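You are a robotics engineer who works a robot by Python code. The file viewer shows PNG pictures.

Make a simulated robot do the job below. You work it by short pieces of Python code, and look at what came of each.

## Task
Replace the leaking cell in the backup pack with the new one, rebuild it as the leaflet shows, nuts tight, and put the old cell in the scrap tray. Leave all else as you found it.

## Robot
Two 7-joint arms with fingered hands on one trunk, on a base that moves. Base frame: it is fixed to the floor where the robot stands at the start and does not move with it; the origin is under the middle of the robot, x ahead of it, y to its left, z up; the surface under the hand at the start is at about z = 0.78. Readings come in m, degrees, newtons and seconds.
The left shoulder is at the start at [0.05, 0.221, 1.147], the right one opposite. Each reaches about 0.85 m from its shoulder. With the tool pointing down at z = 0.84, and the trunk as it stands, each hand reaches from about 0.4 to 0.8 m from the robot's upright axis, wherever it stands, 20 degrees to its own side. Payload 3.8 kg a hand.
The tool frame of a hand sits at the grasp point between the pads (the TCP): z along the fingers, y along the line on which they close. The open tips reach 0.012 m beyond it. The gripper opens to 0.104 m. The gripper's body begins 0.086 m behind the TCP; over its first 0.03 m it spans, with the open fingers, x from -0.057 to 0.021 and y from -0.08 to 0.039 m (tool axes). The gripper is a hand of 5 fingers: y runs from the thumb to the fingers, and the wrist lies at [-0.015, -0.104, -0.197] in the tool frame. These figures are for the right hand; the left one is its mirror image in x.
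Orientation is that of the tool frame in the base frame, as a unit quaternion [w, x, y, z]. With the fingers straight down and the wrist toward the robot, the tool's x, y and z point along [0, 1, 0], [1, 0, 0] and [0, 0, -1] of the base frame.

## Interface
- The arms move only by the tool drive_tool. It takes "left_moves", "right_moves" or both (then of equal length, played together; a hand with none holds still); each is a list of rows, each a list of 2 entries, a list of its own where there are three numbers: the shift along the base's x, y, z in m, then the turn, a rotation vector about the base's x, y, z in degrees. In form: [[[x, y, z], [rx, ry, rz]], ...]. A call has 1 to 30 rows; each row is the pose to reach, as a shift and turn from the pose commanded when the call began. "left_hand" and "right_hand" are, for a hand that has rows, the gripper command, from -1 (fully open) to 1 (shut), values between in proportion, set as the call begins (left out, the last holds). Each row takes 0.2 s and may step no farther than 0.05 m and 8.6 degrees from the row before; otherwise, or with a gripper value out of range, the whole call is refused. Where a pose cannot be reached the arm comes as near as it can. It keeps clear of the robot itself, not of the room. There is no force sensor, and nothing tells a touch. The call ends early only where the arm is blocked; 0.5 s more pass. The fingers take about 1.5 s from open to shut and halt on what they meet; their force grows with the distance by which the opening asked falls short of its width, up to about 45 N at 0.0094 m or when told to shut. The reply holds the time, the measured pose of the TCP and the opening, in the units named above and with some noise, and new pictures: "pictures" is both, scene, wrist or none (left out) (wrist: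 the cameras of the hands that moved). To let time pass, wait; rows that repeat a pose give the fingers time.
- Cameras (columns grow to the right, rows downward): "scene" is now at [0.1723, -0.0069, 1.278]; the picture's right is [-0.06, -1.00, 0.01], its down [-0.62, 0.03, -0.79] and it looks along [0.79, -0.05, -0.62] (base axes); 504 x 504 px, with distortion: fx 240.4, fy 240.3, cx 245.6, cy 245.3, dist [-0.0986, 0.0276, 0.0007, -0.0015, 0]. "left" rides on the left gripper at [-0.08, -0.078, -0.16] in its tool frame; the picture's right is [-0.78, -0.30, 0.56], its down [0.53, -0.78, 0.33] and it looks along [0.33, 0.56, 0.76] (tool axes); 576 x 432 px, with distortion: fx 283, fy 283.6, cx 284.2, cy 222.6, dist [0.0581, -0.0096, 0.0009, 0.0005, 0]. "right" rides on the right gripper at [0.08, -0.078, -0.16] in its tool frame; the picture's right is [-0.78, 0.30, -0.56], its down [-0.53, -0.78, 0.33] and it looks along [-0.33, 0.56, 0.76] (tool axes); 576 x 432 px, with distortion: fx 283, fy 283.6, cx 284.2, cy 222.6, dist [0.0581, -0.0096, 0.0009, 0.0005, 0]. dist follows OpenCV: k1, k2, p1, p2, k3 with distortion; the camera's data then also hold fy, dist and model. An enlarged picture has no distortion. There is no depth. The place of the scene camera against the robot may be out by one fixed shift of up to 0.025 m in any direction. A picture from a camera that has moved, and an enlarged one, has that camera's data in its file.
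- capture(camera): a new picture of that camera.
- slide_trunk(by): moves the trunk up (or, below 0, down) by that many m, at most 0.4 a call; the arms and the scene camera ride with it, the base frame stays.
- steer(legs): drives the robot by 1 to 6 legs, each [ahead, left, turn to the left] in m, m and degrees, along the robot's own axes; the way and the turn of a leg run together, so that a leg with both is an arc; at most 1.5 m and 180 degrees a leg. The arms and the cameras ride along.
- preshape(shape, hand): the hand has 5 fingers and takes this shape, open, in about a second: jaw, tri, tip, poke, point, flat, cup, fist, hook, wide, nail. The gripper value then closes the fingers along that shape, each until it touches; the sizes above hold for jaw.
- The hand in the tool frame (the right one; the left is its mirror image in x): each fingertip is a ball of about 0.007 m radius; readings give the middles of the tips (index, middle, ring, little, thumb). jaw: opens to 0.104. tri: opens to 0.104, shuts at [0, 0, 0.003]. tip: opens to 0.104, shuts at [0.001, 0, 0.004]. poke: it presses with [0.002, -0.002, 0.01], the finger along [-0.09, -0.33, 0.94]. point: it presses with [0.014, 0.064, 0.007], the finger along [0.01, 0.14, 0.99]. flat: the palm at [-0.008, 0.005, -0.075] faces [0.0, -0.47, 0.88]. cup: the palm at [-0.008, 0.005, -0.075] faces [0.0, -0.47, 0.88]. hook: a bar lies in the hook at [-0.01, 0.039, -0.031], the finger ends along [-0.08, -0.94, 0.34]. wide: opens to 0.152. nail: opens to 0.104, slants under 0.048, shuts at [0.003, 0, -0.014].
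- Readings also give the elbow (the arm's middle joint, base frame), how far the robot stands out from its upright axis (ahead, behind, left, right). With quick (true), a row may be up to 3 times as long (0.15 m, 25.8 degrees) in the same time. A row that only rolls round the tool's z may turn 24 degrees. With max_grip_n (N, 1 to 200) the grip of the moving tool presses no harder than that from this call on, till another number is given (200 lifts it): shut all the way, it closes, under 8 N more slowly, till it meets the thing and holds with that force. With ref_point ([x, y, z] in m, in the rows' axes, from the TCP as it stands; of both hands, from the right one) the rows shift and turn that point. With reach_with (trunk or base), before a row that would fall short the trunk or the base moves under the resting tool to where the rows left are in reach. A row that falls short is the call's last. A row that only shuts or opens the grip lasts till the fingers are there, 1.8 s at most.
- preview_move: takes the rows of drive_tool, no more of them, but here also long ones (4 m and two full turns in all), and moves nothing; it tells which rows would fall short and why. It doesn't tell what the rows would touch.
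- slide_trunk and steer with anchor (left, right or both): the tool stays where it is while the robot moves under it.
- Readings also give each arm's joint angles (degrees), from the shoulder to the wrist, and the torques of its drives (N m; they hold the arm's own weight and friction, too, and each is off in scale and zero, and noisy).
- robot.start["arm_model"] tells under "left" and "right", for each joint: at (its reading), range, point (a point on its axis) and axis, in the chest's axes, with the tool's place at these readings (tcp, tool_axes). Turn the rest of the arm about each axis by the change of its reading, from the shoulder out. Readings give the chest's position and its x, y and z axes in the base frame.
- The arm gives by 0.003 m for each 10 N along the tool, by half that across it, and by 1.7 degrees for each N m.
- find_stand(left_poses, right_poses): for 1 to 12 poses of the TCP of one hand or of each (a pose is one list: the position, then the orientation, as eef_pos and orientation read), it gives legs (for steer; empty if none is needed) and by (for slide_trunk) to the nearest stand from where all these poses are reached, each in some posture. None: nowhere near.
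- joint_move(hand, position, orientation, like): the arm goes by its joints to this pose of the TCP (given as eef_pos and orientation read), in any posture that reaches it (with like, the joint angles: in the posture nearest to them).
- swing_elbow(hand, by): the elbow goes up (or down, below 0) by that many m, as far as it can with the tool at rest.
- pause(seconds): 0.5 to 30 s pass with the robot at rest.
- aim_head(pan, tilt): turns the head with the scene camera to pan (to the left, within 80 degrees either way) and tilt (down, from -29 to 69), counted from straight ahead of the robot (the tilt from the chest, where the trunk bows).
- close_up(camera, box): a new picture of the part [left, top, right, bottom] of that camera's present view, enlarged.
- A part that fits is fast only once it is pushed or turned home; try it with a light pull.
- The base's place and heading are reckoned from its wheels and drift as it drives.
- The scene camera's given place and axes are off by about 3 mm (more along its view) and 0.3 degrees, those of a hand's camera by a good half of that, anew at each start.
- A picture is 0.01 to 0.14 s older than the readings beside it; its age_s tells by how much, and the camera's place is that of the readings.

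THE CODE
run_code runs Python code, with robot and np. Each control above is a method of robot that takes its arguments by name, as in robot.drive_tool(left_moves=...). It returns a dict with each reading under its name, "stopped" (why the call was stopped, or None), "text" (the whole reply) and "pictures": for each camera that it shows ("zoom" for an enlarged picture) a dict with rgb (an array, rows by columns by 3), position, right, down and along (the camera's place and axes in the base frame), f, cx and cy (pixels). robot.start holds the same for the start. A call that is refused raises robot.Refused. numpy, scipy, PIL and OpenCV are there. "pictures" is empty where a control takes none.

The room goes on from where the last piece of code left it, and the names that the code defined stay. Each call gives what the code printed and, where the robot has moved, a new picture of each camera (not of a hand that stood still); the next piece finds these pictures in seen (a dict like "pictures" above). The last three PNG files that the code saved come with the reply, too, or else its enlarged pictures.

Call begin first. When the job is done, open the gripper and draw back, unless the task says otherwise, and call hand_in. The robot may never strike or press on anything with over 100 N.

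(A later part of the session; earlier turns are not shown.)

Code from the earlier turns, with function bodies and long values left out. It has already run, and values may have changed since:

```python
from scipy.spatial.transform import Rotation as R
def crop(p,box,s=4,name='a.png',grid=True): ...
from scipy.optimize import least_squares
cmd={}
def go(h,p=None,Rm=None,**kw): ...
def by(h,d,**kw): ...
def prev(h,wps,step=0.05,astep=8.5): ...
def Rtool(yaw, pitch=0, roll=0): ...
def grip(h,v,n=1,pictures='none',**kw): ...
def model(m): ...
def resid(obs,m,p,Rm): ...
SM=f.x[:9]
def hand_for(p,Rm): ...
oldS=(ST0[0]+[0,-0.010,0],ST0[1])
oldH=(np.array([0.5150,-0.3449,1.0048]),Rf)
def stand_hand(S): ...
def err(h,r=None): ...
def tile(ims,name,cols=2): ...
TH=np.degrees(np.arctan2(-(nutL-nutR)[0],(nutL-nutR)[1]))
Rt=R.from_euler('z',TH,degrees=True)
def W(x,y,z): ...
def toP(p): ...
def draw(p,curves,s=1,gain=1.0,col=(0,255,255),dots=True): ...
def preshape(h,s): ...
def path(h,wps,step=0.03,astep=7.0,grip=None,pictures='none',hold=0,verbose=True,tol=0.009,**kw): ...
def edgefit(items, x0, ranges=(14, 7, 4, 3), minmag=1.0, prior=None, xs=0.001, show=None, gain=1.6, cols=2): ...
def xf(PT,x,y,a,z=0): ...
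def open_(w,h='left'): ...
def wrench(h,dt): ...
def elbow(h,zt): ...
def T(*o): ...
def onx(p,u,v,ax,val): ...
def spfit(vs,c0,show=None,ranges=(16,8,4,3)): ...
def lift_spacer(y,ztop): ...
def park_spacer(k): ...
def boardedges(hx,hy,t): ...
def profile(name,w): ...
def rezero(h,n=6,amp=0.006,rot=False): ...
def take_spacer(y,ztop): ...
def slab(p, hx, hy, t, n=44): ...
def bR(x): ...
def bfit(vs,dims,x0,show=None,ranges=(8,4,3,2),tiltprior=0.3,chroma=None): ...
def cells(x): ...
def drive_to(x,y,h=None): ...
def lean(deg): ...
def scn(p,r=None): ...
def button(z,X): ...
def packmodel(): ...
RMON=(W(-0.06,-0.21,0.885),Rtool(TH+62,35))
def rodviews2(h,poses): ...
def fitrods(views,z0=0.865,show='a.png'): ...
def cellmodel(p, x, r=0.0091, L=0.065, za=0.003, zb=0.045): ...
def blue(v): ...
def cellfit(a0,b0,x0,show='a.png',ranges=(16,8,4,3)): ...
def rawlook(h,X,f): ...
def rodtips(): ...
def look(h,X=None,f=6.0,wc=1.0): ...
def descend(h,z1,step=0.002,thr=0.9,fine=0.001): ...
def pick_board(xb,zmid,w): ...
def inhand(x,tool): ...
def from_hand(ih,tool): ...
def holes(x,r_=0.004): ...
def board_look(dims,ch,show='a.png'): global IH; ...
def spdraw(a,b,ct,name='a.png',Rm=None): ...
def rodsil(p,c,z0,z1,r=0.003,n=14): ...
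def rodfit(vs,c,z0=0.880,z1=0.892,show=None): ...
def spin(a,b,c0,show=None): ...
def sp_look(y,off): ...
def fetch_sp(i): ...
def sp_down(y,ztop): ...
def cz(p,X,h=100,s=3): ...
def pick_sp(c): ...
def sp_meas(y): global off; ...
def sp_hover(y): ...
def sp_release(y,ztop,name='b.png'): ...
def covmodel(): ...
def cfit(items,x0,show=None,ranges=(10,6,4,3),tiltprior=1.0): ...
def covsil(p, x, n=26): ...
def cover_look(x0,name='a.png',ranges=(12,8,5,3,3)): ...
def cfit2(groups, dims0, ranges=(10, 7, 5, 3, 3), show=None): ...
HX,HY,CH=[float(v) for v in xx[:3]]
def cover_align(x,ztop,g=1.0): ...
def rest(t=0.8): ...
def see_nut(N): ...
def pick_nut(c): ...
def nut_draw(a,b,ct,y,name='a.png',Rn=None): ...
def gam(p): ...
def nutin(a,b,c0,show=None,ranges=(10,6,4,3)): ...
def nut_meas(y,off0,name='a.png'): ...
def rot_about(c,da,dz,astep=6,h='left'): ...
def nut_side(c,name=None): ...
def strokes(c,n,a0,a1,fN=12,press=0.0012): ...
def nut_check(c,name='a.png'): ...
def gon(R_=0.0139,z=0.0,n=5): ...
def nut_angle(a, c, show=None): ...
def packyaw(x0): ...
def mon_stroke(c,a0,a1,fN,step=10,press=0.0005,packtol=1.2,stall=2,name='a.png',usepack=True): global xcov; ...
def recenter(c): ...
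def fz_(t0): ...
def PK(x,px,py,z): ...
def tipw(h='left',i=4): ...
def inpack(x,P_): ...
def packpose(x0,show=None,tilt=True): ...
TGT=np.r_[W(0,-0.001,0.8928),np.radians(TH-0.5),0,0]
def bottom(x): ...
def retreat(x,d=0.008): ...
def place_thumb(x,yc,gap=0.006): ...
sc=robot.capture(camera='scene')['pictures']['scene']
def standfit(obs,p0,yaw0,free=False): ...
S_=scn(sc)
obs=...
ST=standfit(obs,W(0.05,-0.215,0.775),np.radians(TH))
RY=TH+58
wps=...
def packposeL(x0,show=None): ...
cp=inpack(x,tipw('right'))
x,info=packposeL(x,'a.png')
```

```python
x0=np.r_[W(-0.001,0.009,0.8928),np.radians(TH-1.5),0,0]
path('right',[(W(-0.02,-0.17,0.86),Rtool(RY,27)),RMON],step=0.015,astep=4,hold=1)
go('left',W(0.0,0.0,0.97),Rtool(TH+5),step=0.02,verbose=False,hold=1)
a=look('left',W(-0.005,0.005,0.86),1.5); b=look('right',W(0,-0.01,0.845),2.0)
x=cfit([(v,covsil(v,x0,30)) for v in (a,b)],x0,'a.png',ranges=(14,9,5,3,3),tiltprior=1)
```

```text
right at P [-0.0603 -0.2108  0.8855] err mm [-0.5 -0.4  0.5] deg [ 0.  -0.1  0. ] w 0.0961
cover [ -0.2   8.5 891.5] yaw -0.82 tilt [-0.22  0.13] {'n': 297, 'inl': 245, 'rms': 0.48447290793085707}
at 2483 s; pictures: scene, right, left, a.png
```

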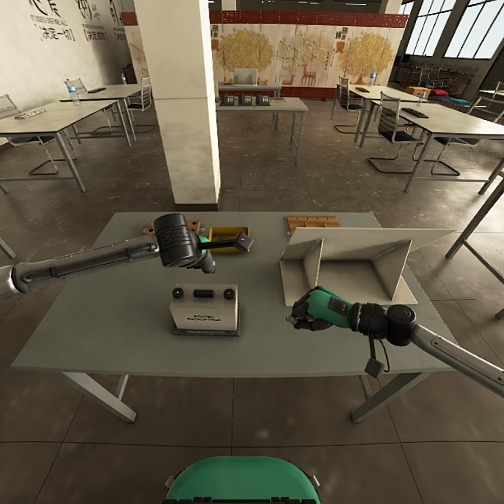

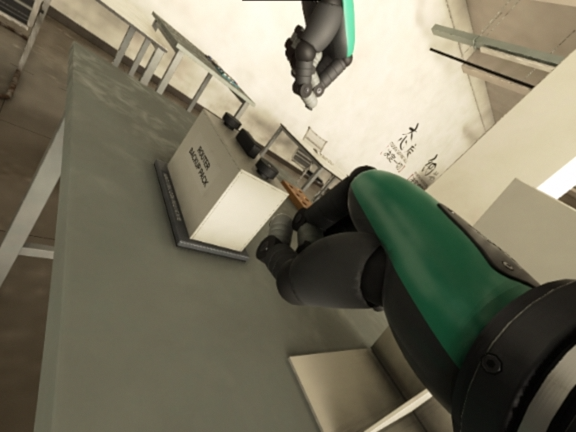

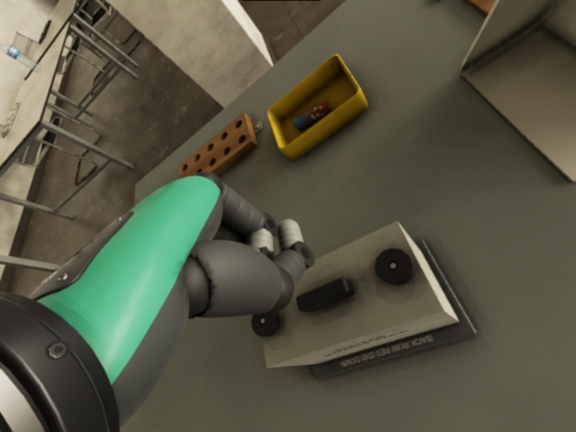

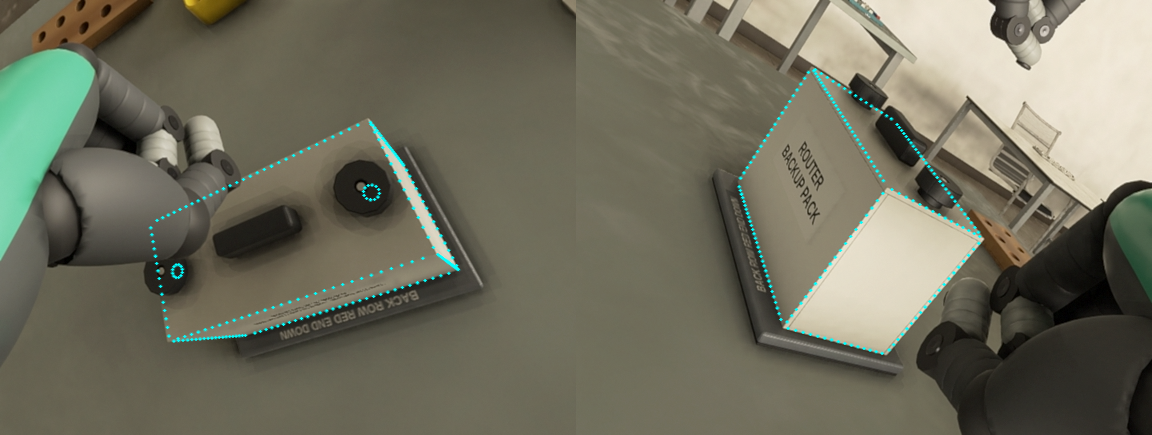

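```python
preshape('left','tri'); open_(0.042)
xcov=np.r_[x[:2],0.8927,x[3],0,0]; xcov,_=packyaw(xcov)
def recenter(c):
    out=[]
    for yw_,z_ in ((-20,0.928),(25,0.924)):
        go('left',np.r_[c[:2],z_],Rtool(TH+yw_),astep=8,step=0.008,verbose=False,hold=1); out.append(nut_angle(look('left',c,6),np.r_[c[:2],0.9068]))
    print([(round(o[0],1),np.round(o[1]*1e3,1).tolist(),o[2]['inl']) for o in out]); assert min(o[2]['inl'] for o in out)>35
    return W(*((out[0][1]+out[1][1])/2)),out[1][3]
go('left',W(0,0.074,0.96),Rtool(TH),verbose=False); elbow('left',1.15)
LC,i1=recenter(W(0.0008,0.0745,0.9068)); m=nut_check(LC,'b.png')
go('left',np.r_[LC[:2],0.945],verbose=False); go('left',W(-0.001,-0.056,0.945),verbose=False)
RC,i2=recenter(W(-0.001,-0.0555,0.9068)); n=nut_check(RC,'a.png')
```

```text
elbow [51.8, 51.2, -63.9, 112.4, 34.7, -71.7, 58.8] [0.2887, 0.286, 1.1537] [ 1.8  1.5 -0.5]
[(np.float64(11.4), [0.7, 74.2, 906.8], 50), (np.float64(11.1), [0.4, 74.7, 906.8], 58)]
nut [  0.4   74.87 906.56] tilt [-0.3  0.3] 89
[(np.float64(7.5), [-0.0, -55.8, 906.8], 48), (np.float64(8.3), [-0.2, -55.6, 906.8], 44)]
nut [ -0.62 -55.   906.6 ] tilt [-0.2  0.5] 78
at 2499 s; pictures: scene, left, b.png, a.png
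```

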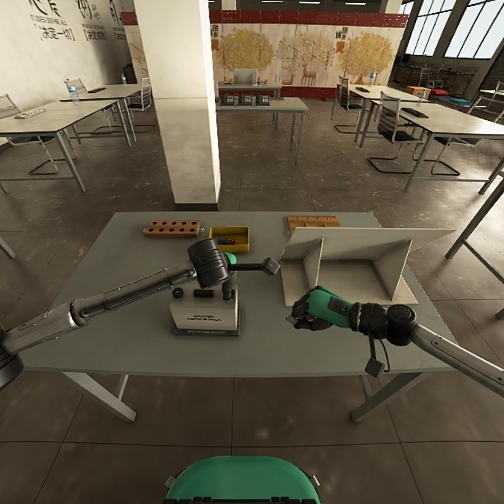

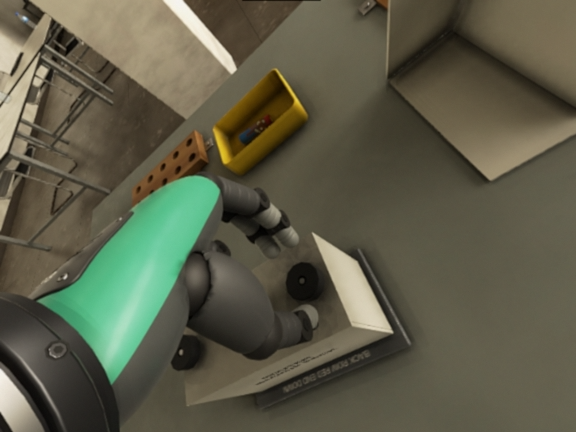

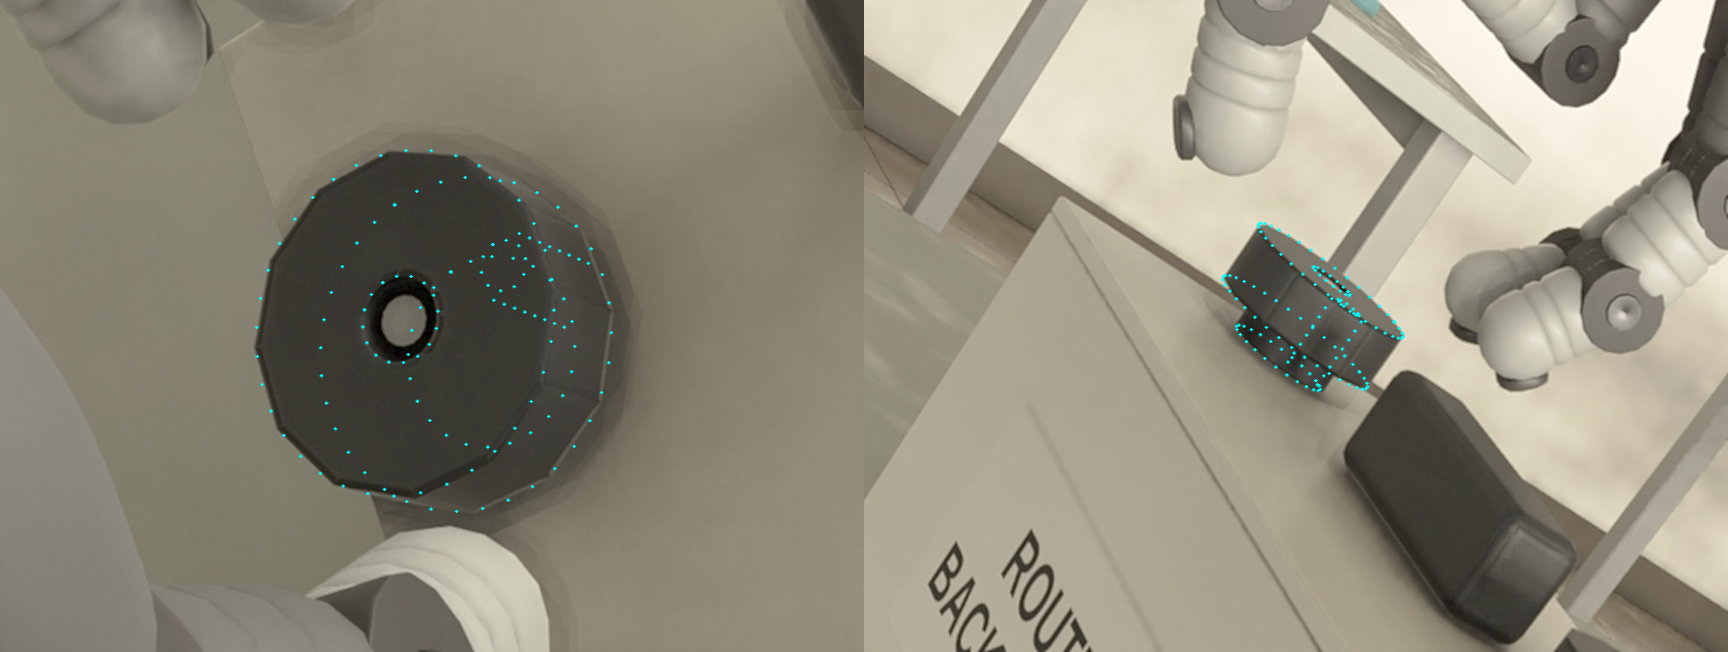

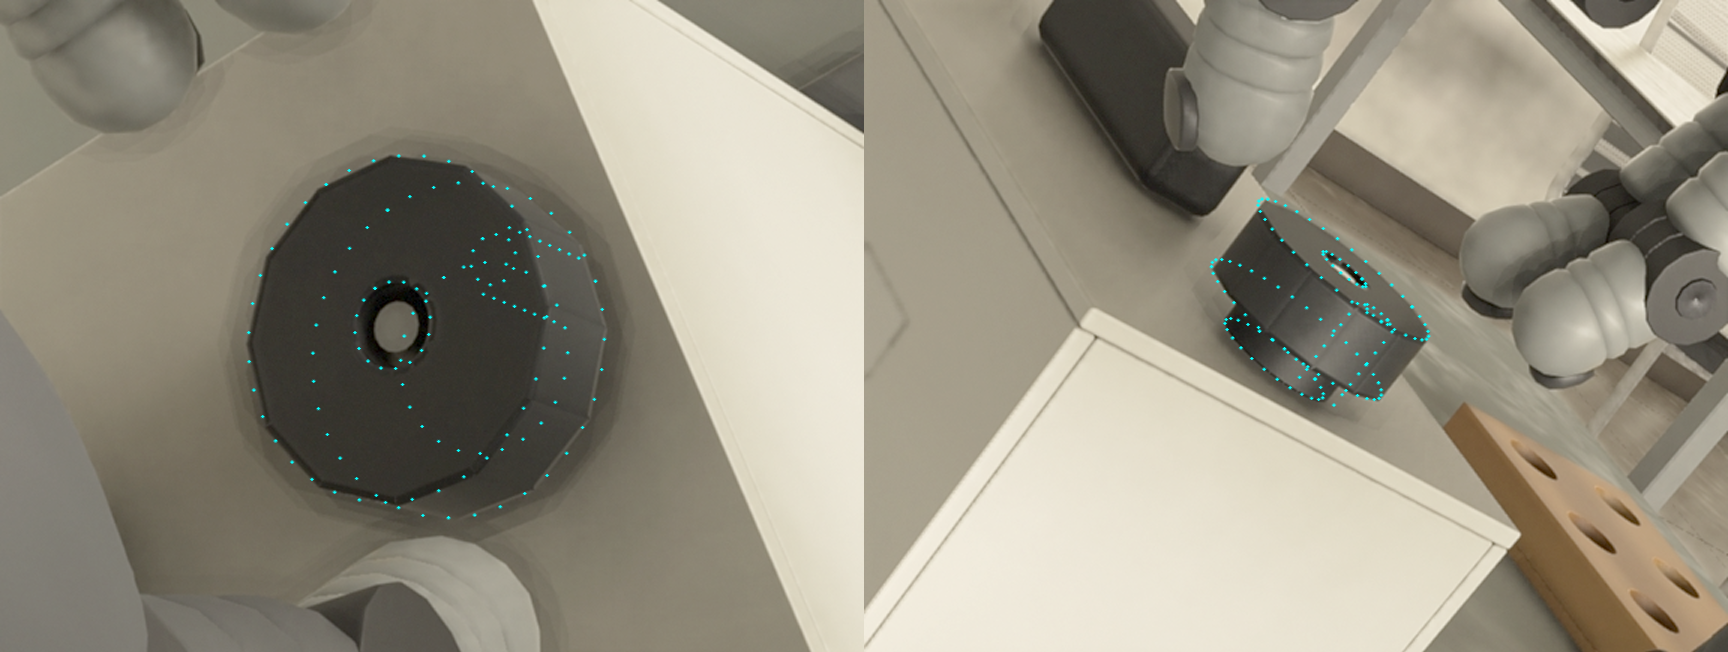

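```python
RC=np.r_[(RC[:2]+n[:2])/2,0.9068]; LC=np.r_[(LC[:2]+m[:2])/2,0.9068]
tot=mon_stroke(RC,20,-4,13,step=8,press=0.0005,stall=9,name='b.png')
c=nut_check(RC,'c.png')
go('left',np.r_[RC[:2],0.945],verbose=False)
if np.linalg.norm(c[:2]-RC[:2])<0.002:
    go('left',np.r_[LC[:2],0.945],verbose=False)
    tot=mon_stroke(LC,20,-4,13,step=8,press=0.0005,stall=9)
    c=nut_check(LC,'c.png')
    go('left',np.r_[LC[:2],0.97],verbose=False)
```

```text
start nut 8.2 w 0.018
hand 12 nut -0.4 tot -0.4 pack -0.05 inl 40 c [ -1.  -55.9] ea -0.1 tq [-0.31, 0.93, 0.15] w 16.5 tips x [-9.  9. -1.] y [ 15.  10. -19.]
hand 4 nut +0.1 tot -0.3 pack -0.03 inl 36 c [ -0.5 -56.2] ea 0.1 tq [-0.12, 0.98, 0.03] w 15.5 tips x [-8.  9. -4.] y [ 17.  10. -20.]
hand -4 nut +1.6 tot 1.3 pack -0.02 inl 32 c [ -0.1 -55.2] ea 0.1 tq [-0.54, 0.7, 0.01] w 13.9 tips x [-9.  9.  1.] y [ 12.   9. -17.]
released 7.4 -0.5
nut [ -0.24 -55.53 906.61] tilt [-0.4  0.2] 73
start nut 10.8 w 0.0185
hand 12 nut -0.9 tot -0.9 pack +0.00 inl 41 c [ 0.3 74.2] ea 0.1 tq [-0.69, 0.53, 0.09] w 18.8 tips x [-9.  9. -2.] y [ 15.  13. -19.]
hand 4 nut +0.2 tot -0.6 pack -0.01 inl 40 c [ 0.2 74.2] ea 0.1 tq [-0.55, 0.47, 0.04] w 17.5 tips x [-9.  9. -5.] y [ 15.  13. -20.]
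hand -4 nut +0.9 tot 0.3 pack -0.01 inl 30 c [ 0.3 74.5] ea 0.3 tq [-0.92, 0.07, -0.1] w 17.3 tips x [-9.  9. -5.] y [ 14.  13. -20.]
released 11.4 -0.9
nut [  0.23  74.9  906.56] tilt [-0.2  0.3] 91
at 2521 s; pictures: scene, left, b.png, a.png, c.png
```

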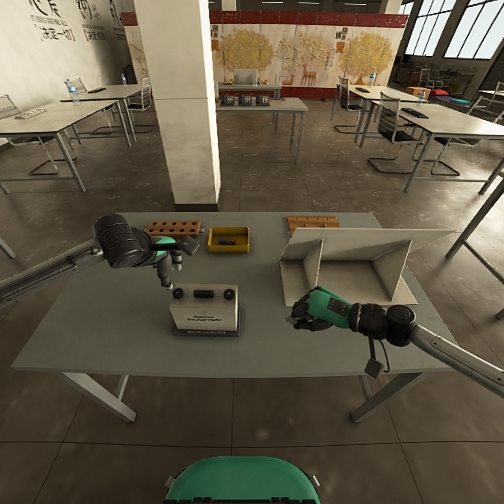

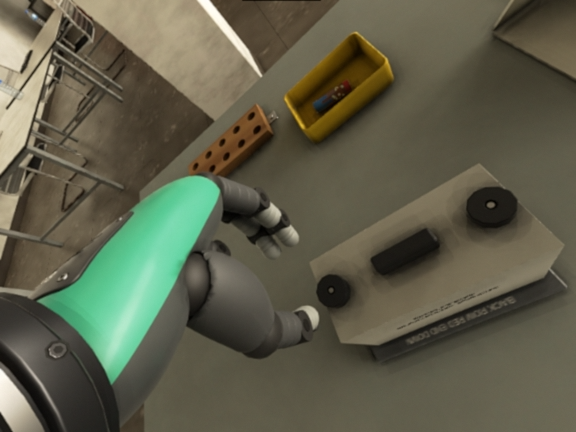

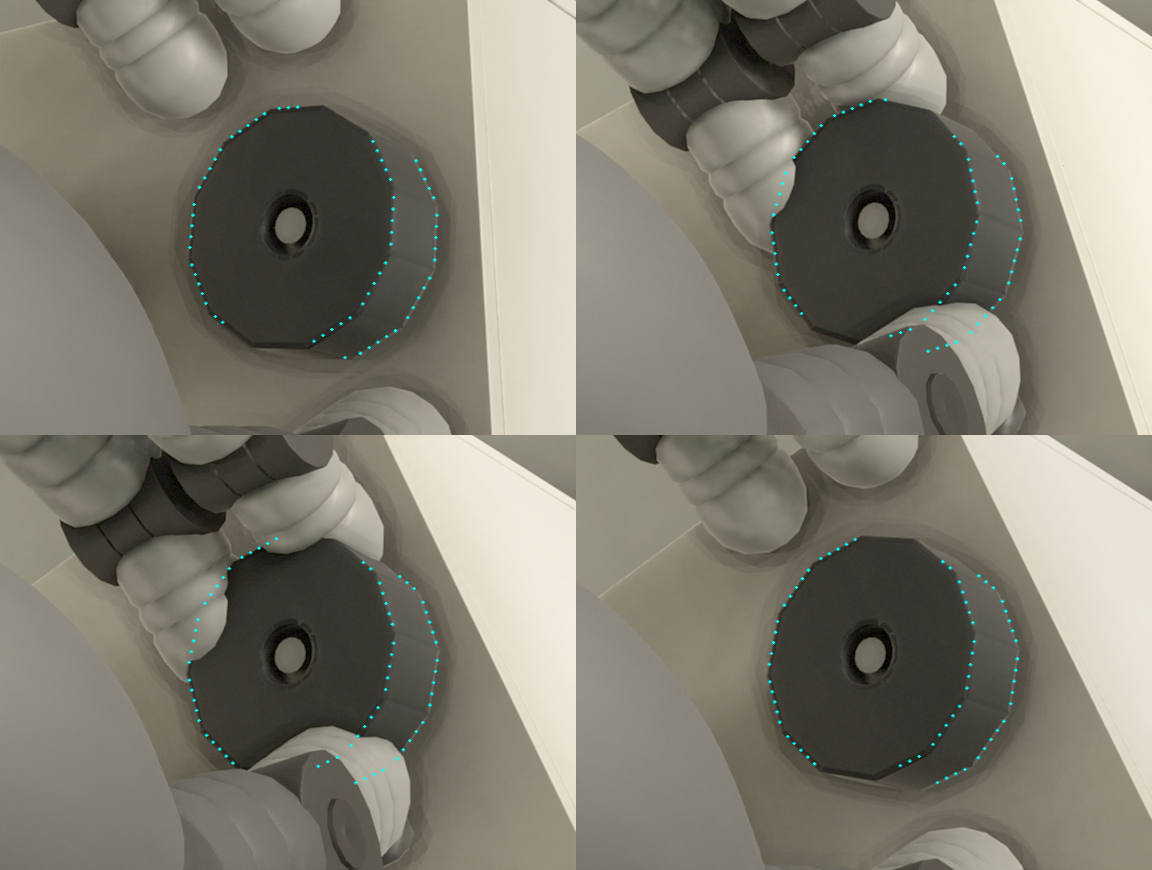

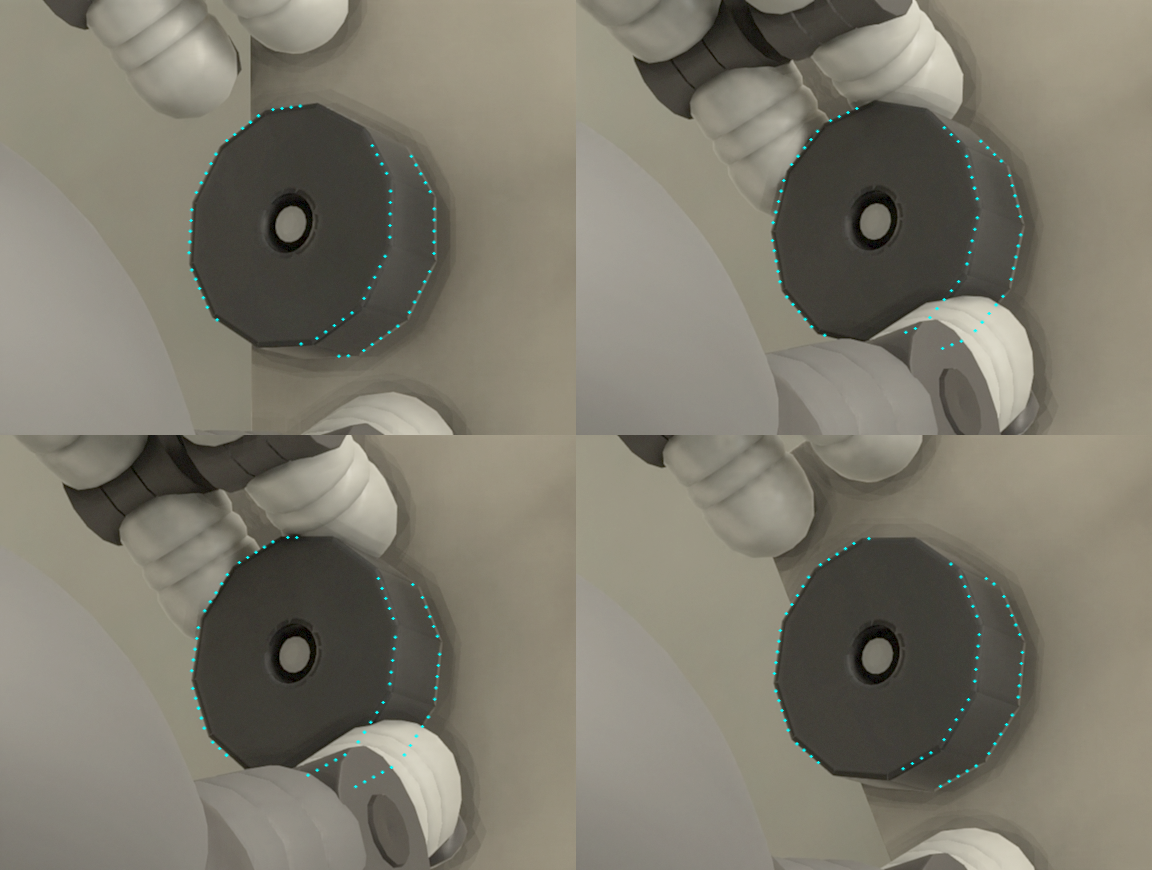

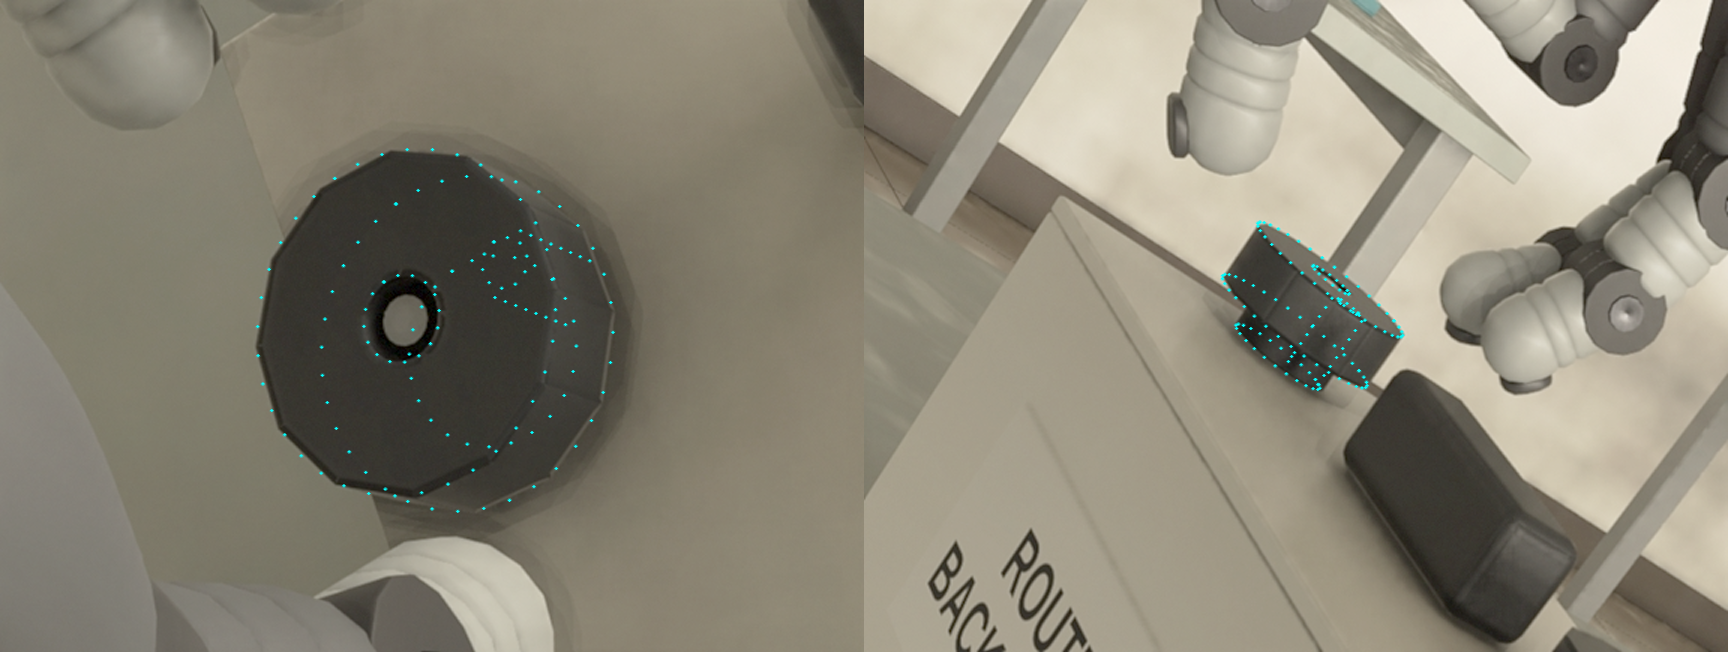

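```python
go('left',W(0.0,0.16,1.05),Rtool(TH-10),verbose=False)
go('left',W(0.02,0.13,1.07),Rtool(TH-70,15),hold=1)
path('right',[(W(-0.08,-0.24,1.03),Rtool(TH+55,30)),(W(-0.06,-0.32,1.18),Rtool(TH+35,22))],step=0.02,astep=5,hold=1)
r=preshape('right','jaw'); print(r['right_width'],r['right_joint angles'],r['right_elbow'])
Hs=stand_hand(ST); print(toP(Hs[0]),np.round(Hs[1].as_matrix(),3),toP(oldH[0]),toP(oldS[0]))
la=look('left',None); sc=robot.capture(camera='scene')['pictures']['scene']
pts=np.array([ST[0]+ST[1].apply(v) for v in model(SM).values()])
tile([draw(la,[[p_] for p_ in pts],s=2,gain=1.2)],'b.png',1)
crop(sc,(260,200,480,360),5,'a.png')
```

```text
left at P [0.0209 0.1297 1.0694] err mm [ 0.9 -0.3 -0.6] deg [-0.3  0.1 -0.3] w 0.042
right at P [-0.0612 -0.3192  1.1803] err mm [-1.1  0.9  0.3] deg [0.3 0.  0.4] w 0.0961
0.0912 [50.9, 97.1, -40.5, 131.3, 96.4, -34.3, 3.5] [0.0553, -0.6439, 1.3012]
[ 0.118  -0.4387  1.0048] [[-0.062  0.772  0.632]
 [ 0.998  0.069  0.014]
 [-0.033  0.631 -0.775]] [-0.0377 -0.2662  1.0048] [-0.0954 -0.0435  0.7713]
at 2529 s; pictures: scene, right, left, b.png, a.png
```

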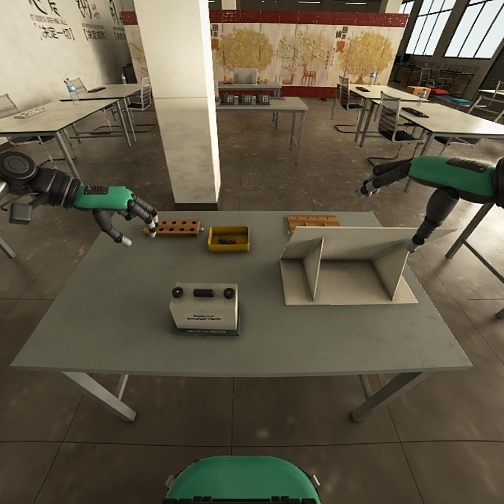

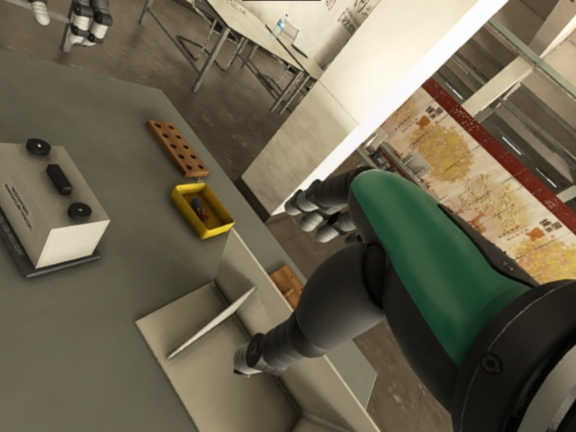

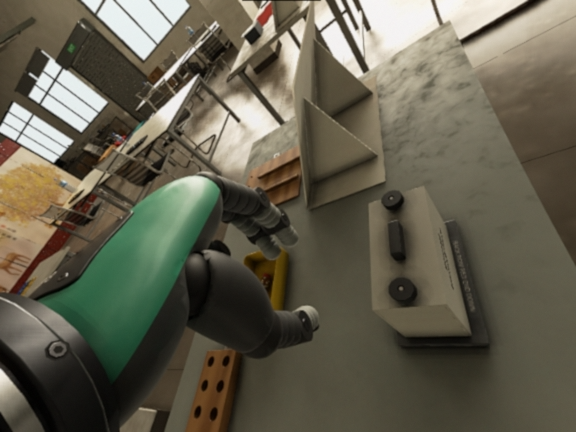

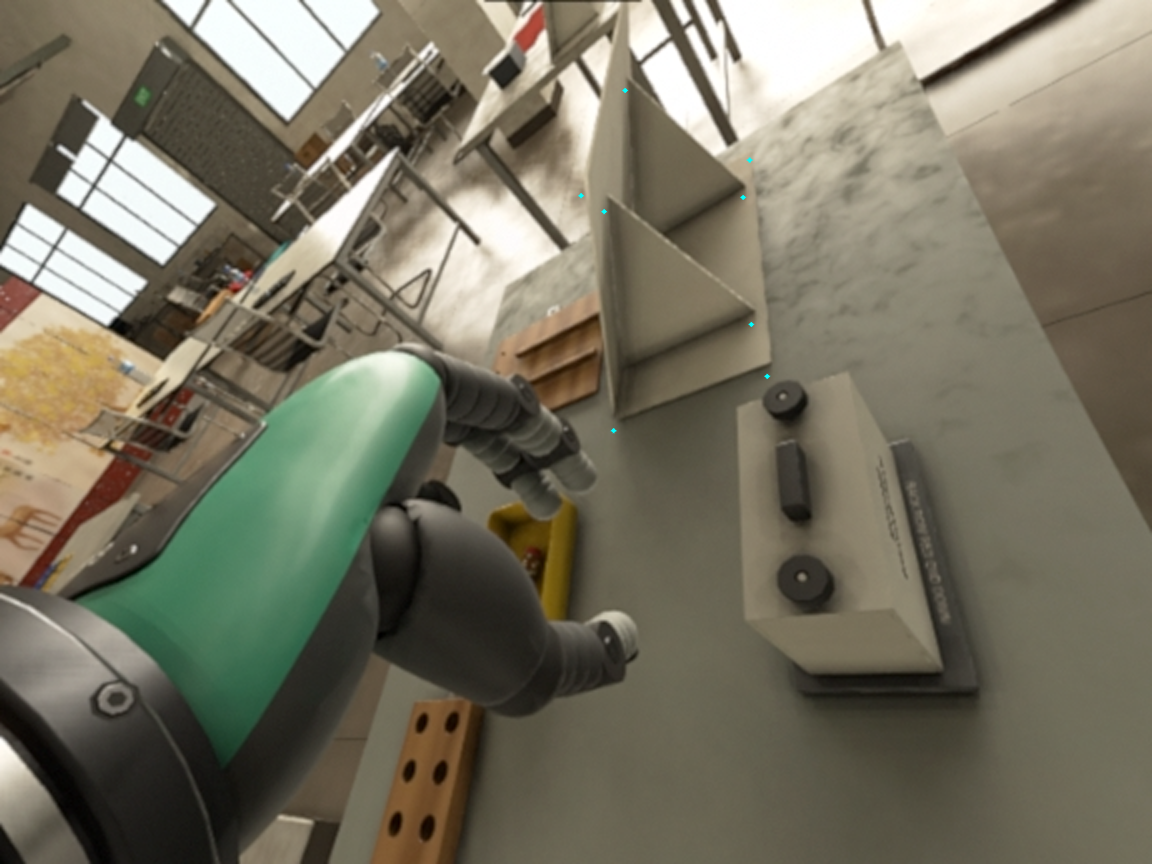

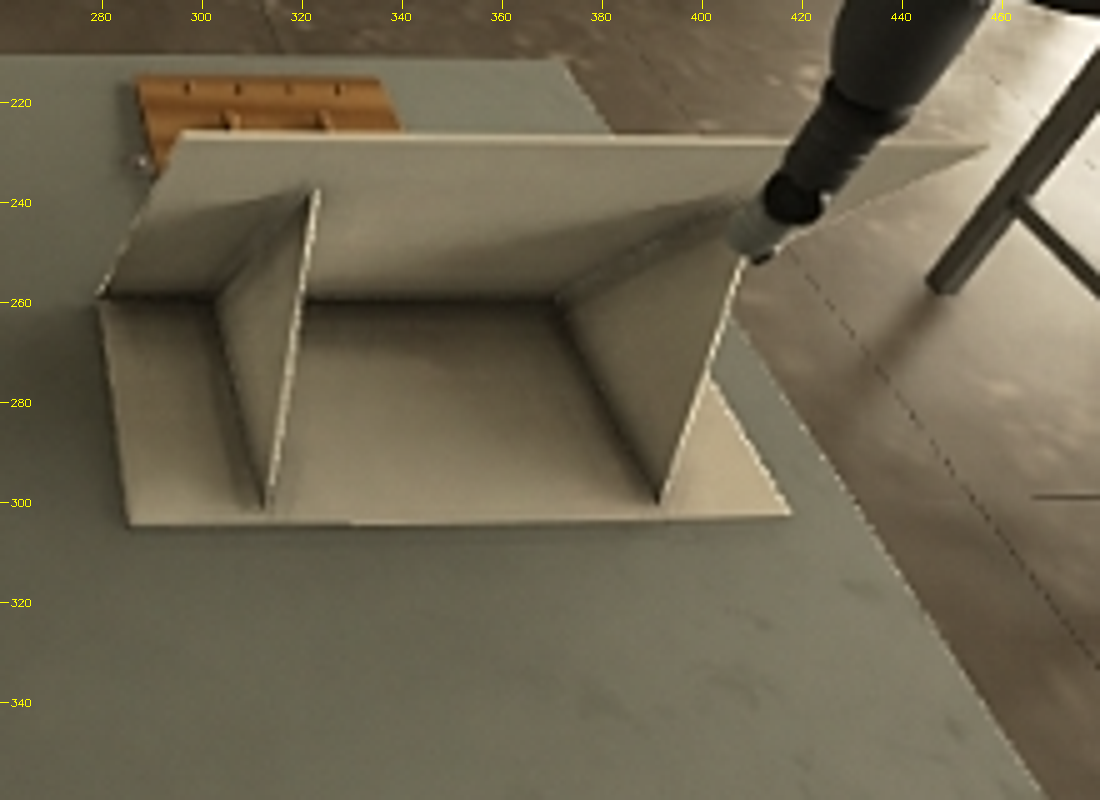

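```python
S_=scn(sc)
obs=[(S_,'backL',285.1,304.5),(S_,'backR',418.1,302.1),(S_,'frontL',279.1,258.3),(S_,'topL',296.1,225.9),(S_,'topR',457.5,228.5),(S_,'ribLb',312.9,300.9),(S_,'ribRb',391.1,299.5),(S_,'ribLt',322.9,237.5)]
obsL=[(la,'backL',385.3,181.8),(la,'frontL',307.8,208.8),(la,'topL',293.3,90.8),(la,'ribLb',376.3,155.3),(la,'ribLt',304.3,97.3),(la,'ribRb',371.8,92.8),(la,'backR',374.8,74.3),(la,'ribRt',314.8,38.8)]
ST=standfit(obs,ST[0],np.radians(TH)); ST2=standfit(obs+obsL,ST[0],np.radians(TH)); ST3=standfit(obsL,ST[0],np.radians(TH))
Hs=stand_hand(ST); dd=ST[1].apply([0.495,0,-0.869]); print(toP(Hs[0]))
wps=[(Hs[0]-dd*0.16+[0,0,0.01],Hs[1]),(Hs[0]-dd*0.10,Hs[1])]
print(prev('right',wps+[(Hs[0],Hs[1]),(Hs[0]+[0,0,0.03],Hs[1]),(Hs[0]+Rt.apply([-0.12,0.095,0.03]),Hs[1]),(Hs[0]+Rt.apply([-0.12,0.095,0.0]),Hs[1]),(Hs[0]+Rt.apply([-0.12,0.095,0.0])-dd*0.12,Hs[1])]))
path('right',wps,step=0.02,astep=5,grip=-0.8,hold=1,max_grip_n=200)
la=look('left',Hs[0]-dd*0.05,3); tile([la],'a.png',1)
```

```text
stand [ 0.0594 -0.2169  0.7686] yaw -0.04 [0. 0.] res 0.9
stand [ 0.0469 -0.2148  0.7787] yaw 0.53 [0. 0.] res 3.56
stand [ 0.0528 -0.2317  0.7704] yaw -0.14 [0. 0.] res 1.55
[ 0.1192 -0.439   1.0048]
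right hand would fall short: row 18 (row 18: joint 4 at its end (1 is at the shoulder); short by 0.017 m and 0.0 degrees; the last pose is in reach with the trunk moved by 0.05 m; with reach_with the robot looks for a place from which the rows are in reach)
right fingertips at the last pose, as now bent (base frame): [[0.531, -0.41, 1.143], [0.534, -0.427, 1.144], [0.533, -0.443, 1.148], [0.519, -0.459, 1.16], [0.44, -0.425, 1.071]]
right at P [ 0.0689 -0.4393  1.0917] err mm [-0.8 -0.3  0. ] deg [0.1 0.  0.1] w 0.0958
at 2533 s; pictures: scene, right, a.png
```

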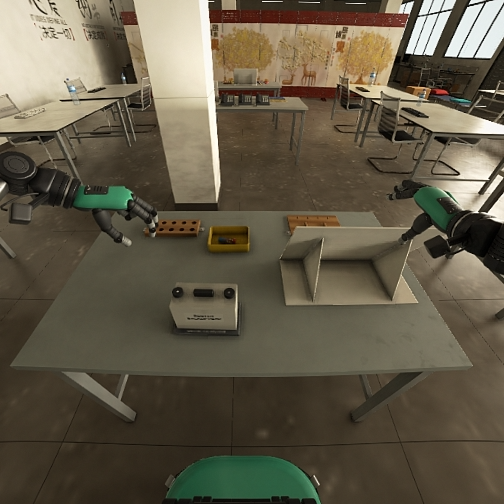

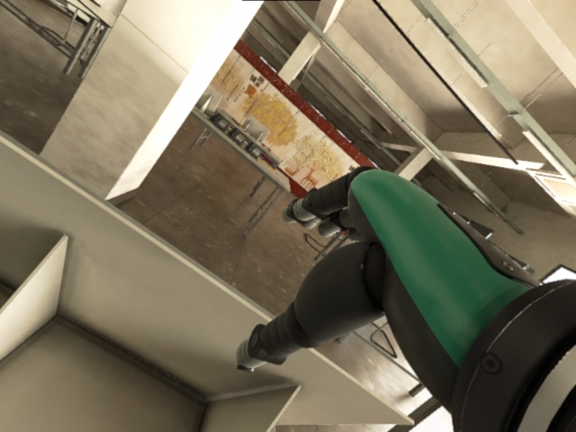

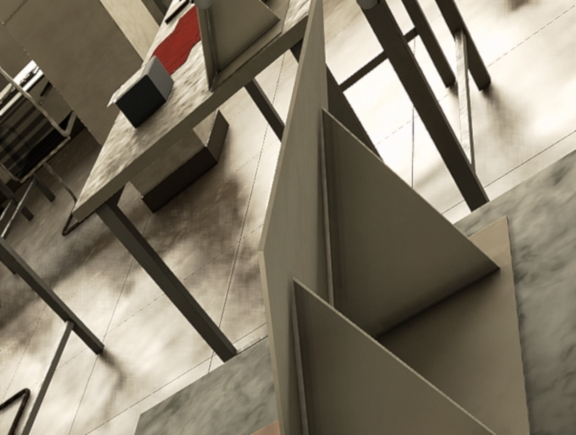

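```python
D=Rt.apply([-0.1213,0.096,0.0]); Pd=Hs[0]+D
print(prev('right',[(Hs[0],Hs[1]),(Hs[0]+[0,0,0.03],Hs[1]),(Pd+[0,0,0.03],Hs[1]),(Pd,Hs[1]),(Pd-dd*0.065,Hs[1]),(Pd-dd*0.065+Rt.apply([0.02,-0.08,0.09]),Hs[1]),(Pd-dd*0.065+Rt.apply([0.04,-0.16,0.13]),Hs[1])]))
go('right',Hs[0]-dd*0.05,step=0.008,hold=1)
ra=look('right',None); la=look('left',Hs[0]-dd*0.03,2); tile([ra,la],'a.png')
```

```text
every row is in reach
right fingertips at the last pose, as now bent (base frame): [[0.579, -0.575, 1.218], [0.583, -0.592, 1.223], [0.581, -0.608, 1.227], [0.571, -0.624, 1.24], [0.497, -0.588, 1.155]]
right at P [ 0.0933 -0.4402  1.0474] err mm [-1.3 -1.1 -0.8] deg [0.  0.1 0.1] w 0.0957
at 2535 s; pictures: scene, right, a.png
```

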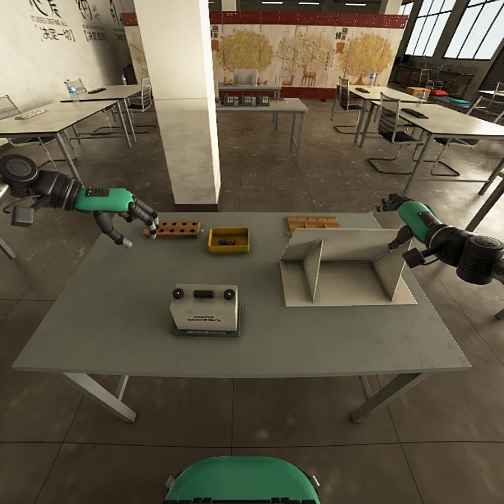

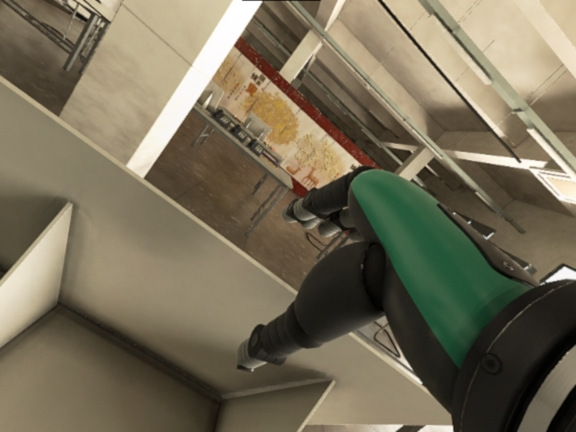

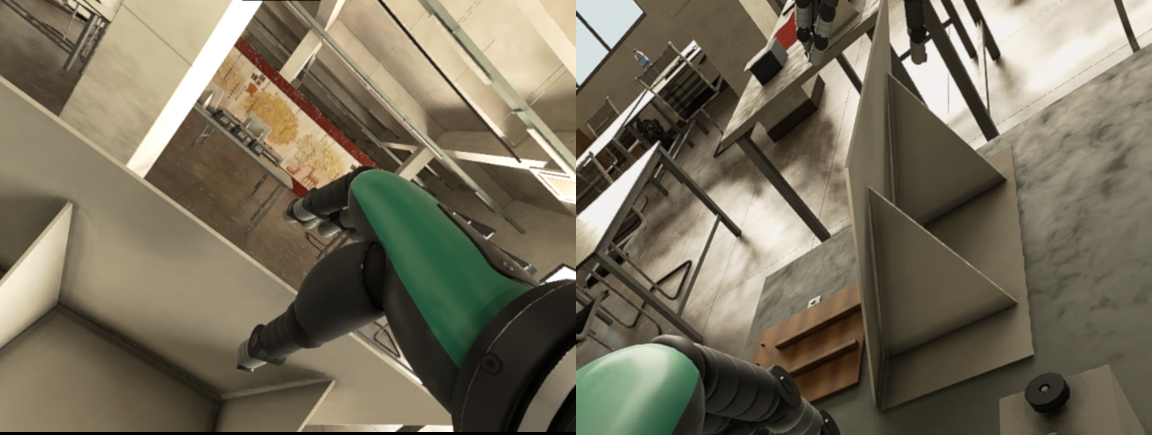

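```python
go('left',W(0.0,0.13,1.09),Rtool(TH-75,25),verbose=False)
go('right',Hs[0],step=0.006,hold=1)
grip('right',0.5,3,max_grip_n=200); r=grip('right',1,4); r=grip('right',1,2)
print(np.round(np.array(r['right_fingertips'])*1e3,1).tolist(),np.round(err('right')*1e3,1))
r=by('right',[0,0,0.028],step=0.003,hold=3)
print(np.round(np.array(r['right_fingertips'])*1e3,1).tolist())
la=look('left',None); sc=robot.capture(camera='scene')['pictures']['scene']
tile([draw(la,[],s=2,gain=1.2)],'b.png',1)
crop(sc,(260,190,480,350),5,'a.png')
```

```text
right at P [ 0.1178 -0.4394  1.005 ] err mm [-1.4 -0.2  0.2] deg [0.1 0.  0.1] w 0.0957
right grip 0.5 w 0.024 None
right grip 1 w 0.0 None
right grip 1 w 0.0 None
[[5.1, 5.5, 3.9], [-11.3, 2.4, 1.7], [-27.8, -0.4, -0.4], [-41.5, -1.6, -13.0], [2.6, -6.9, 2.2]] [-1.3  0.7  1.1]
right at P [ 0.1196 -0.439   1.0342] err mm [ 0.4 -0.   1.4] deg [-0.1  0.1  0.1] w 0.0
[[5.3, 5.1, 4.0], [-10.9, 2.2, 3.3], [-27.8, -0.4, -0.4], [-41.8, 0.0, -12.3], [1.3, -5.8, 2.2]]
at 2547 s; pictures: scene, right, left, b.png, a.png
```

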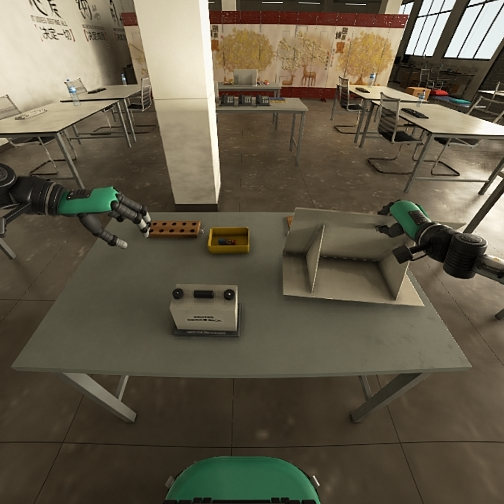

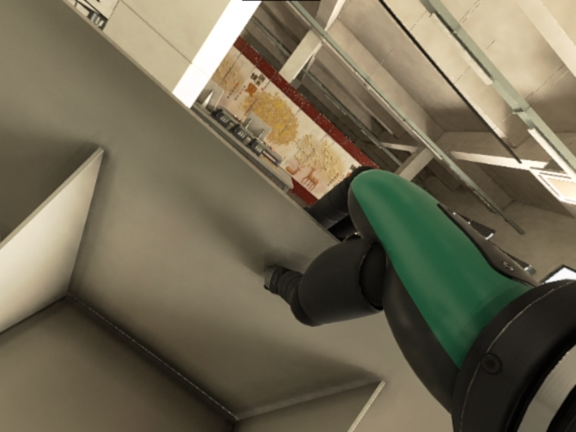

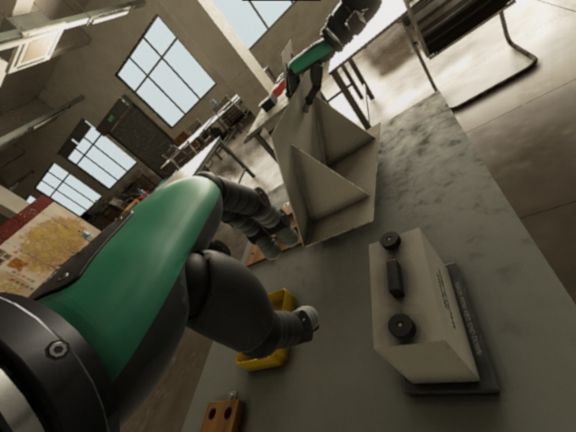

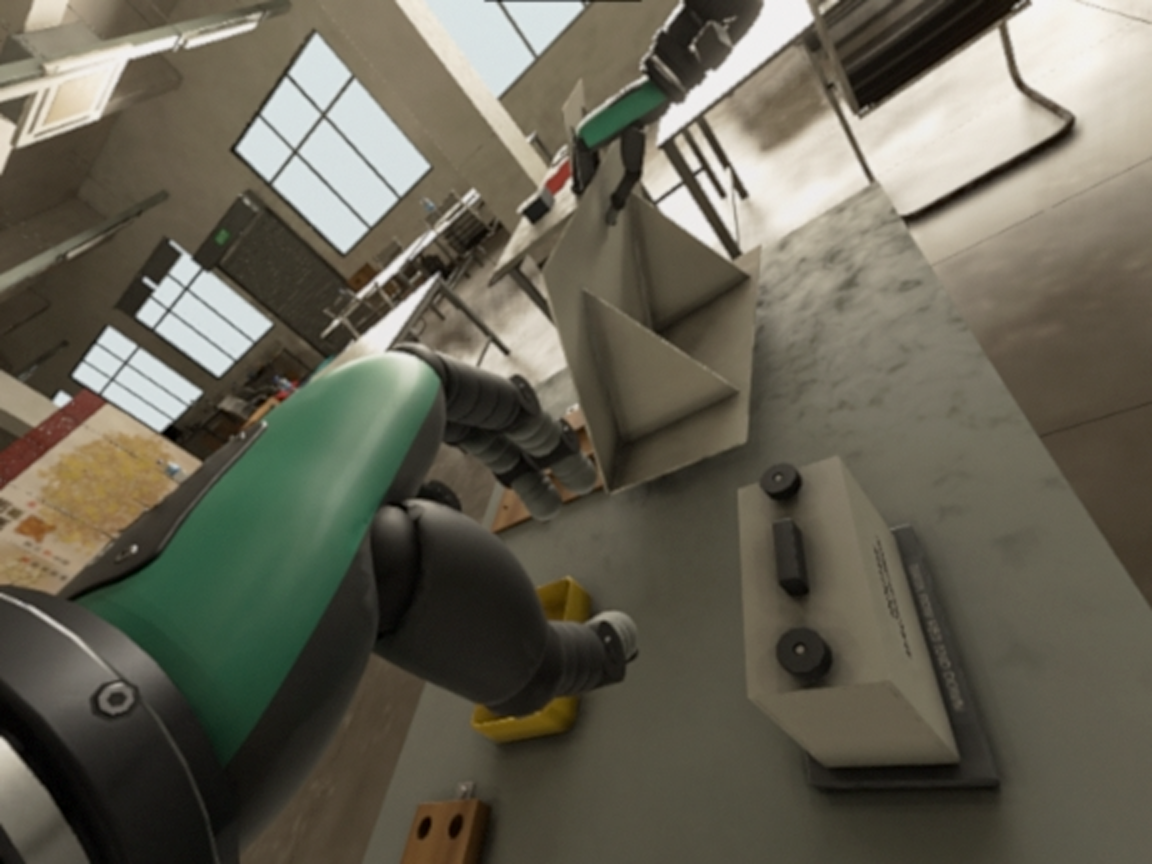

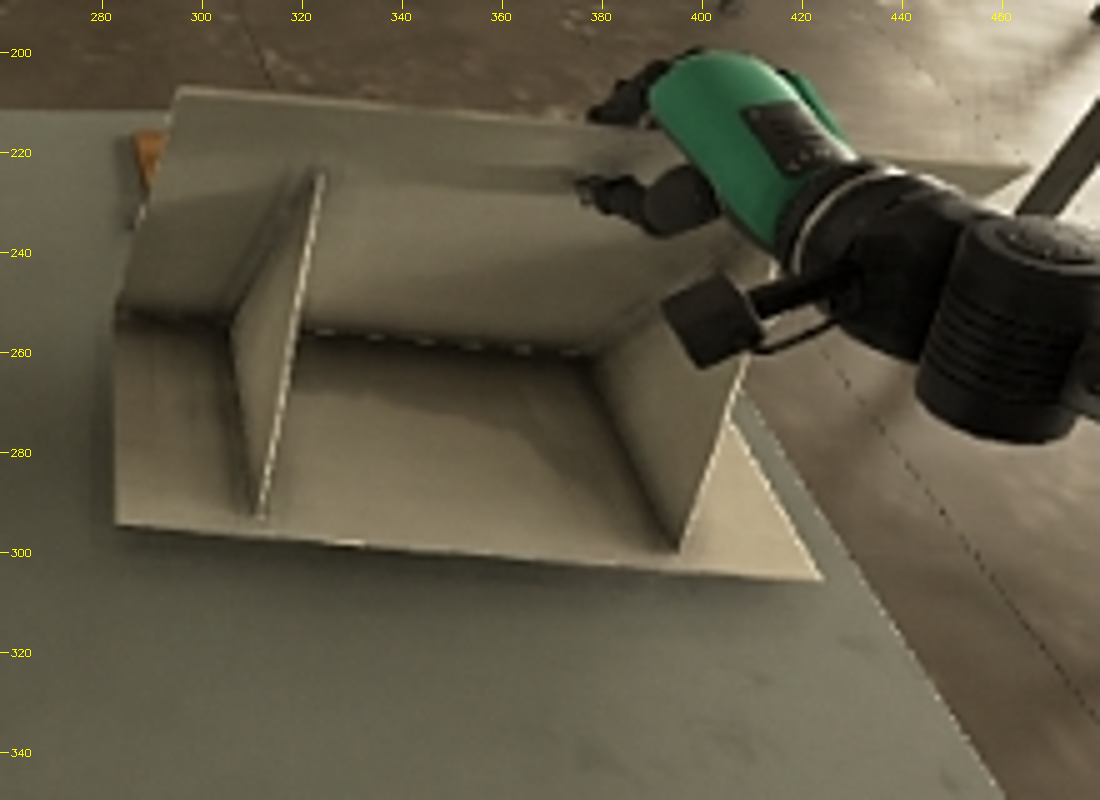

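```python
S_=scn(sc)
obs=[(S_,'backL',282.5,294.1),(S_,'backR',424.5,305.3),(S_,'frontL',282.3,253.1),(S_,'topL',294.9,207.1),(S_,'topR',465.9,222.5),(S_,'ribLb',311.3,292.9),(S_,'ribRb',395.1,300.1),(S_,'ribLt',323.7,223.9)]
Sp,SR=standfit(obs,ST[0]+[0,0,0.028],np.radians(TH),True); hp,hR=cmd['right']
TS=(W(-0.0619,-0.1215,0.7690),R.from_euler('z',TH+0.5,degrees=True))
H1=hand_for(ST[0]+[0,0,0.028],TS[1]); H2=hand_for(TS[0]+[0,0,0.028],TS[1]); H3=hand_for(*TS)
print(toP(H1[0]),toP(H2[0]),toP(H3[0]))
dd=TS[1].apply([0.495,0,-0.869])
print(prev('right',[H1,H2,H3,(H3[0]-dd*0.065,H3[1]),(H3[0]-dd*0.065+Rt.apply([0.02,-0.08,0.09]),H3[1])]))
```

```text
stand [ 0.071  -0.2053  0.8119] yaw -6.04 [0.78 4.62] res 0.45
[ 0.1158 -0.4407  1.0257] [-0.0056 -0.3453  1.0261] [-0.0056 -0.3453  0.9981]
every row is in reach
right fingertips at the last pose, as now bent (base frame): [[0.526, -0.498, 1.145], [0.526, -0.515, 1.145], [0.525, -0.533, 1.146], [0.519, -0.547, 1.157], [0.518, -0.505, 1.14]]
at 2547 s; pictures: scene
```

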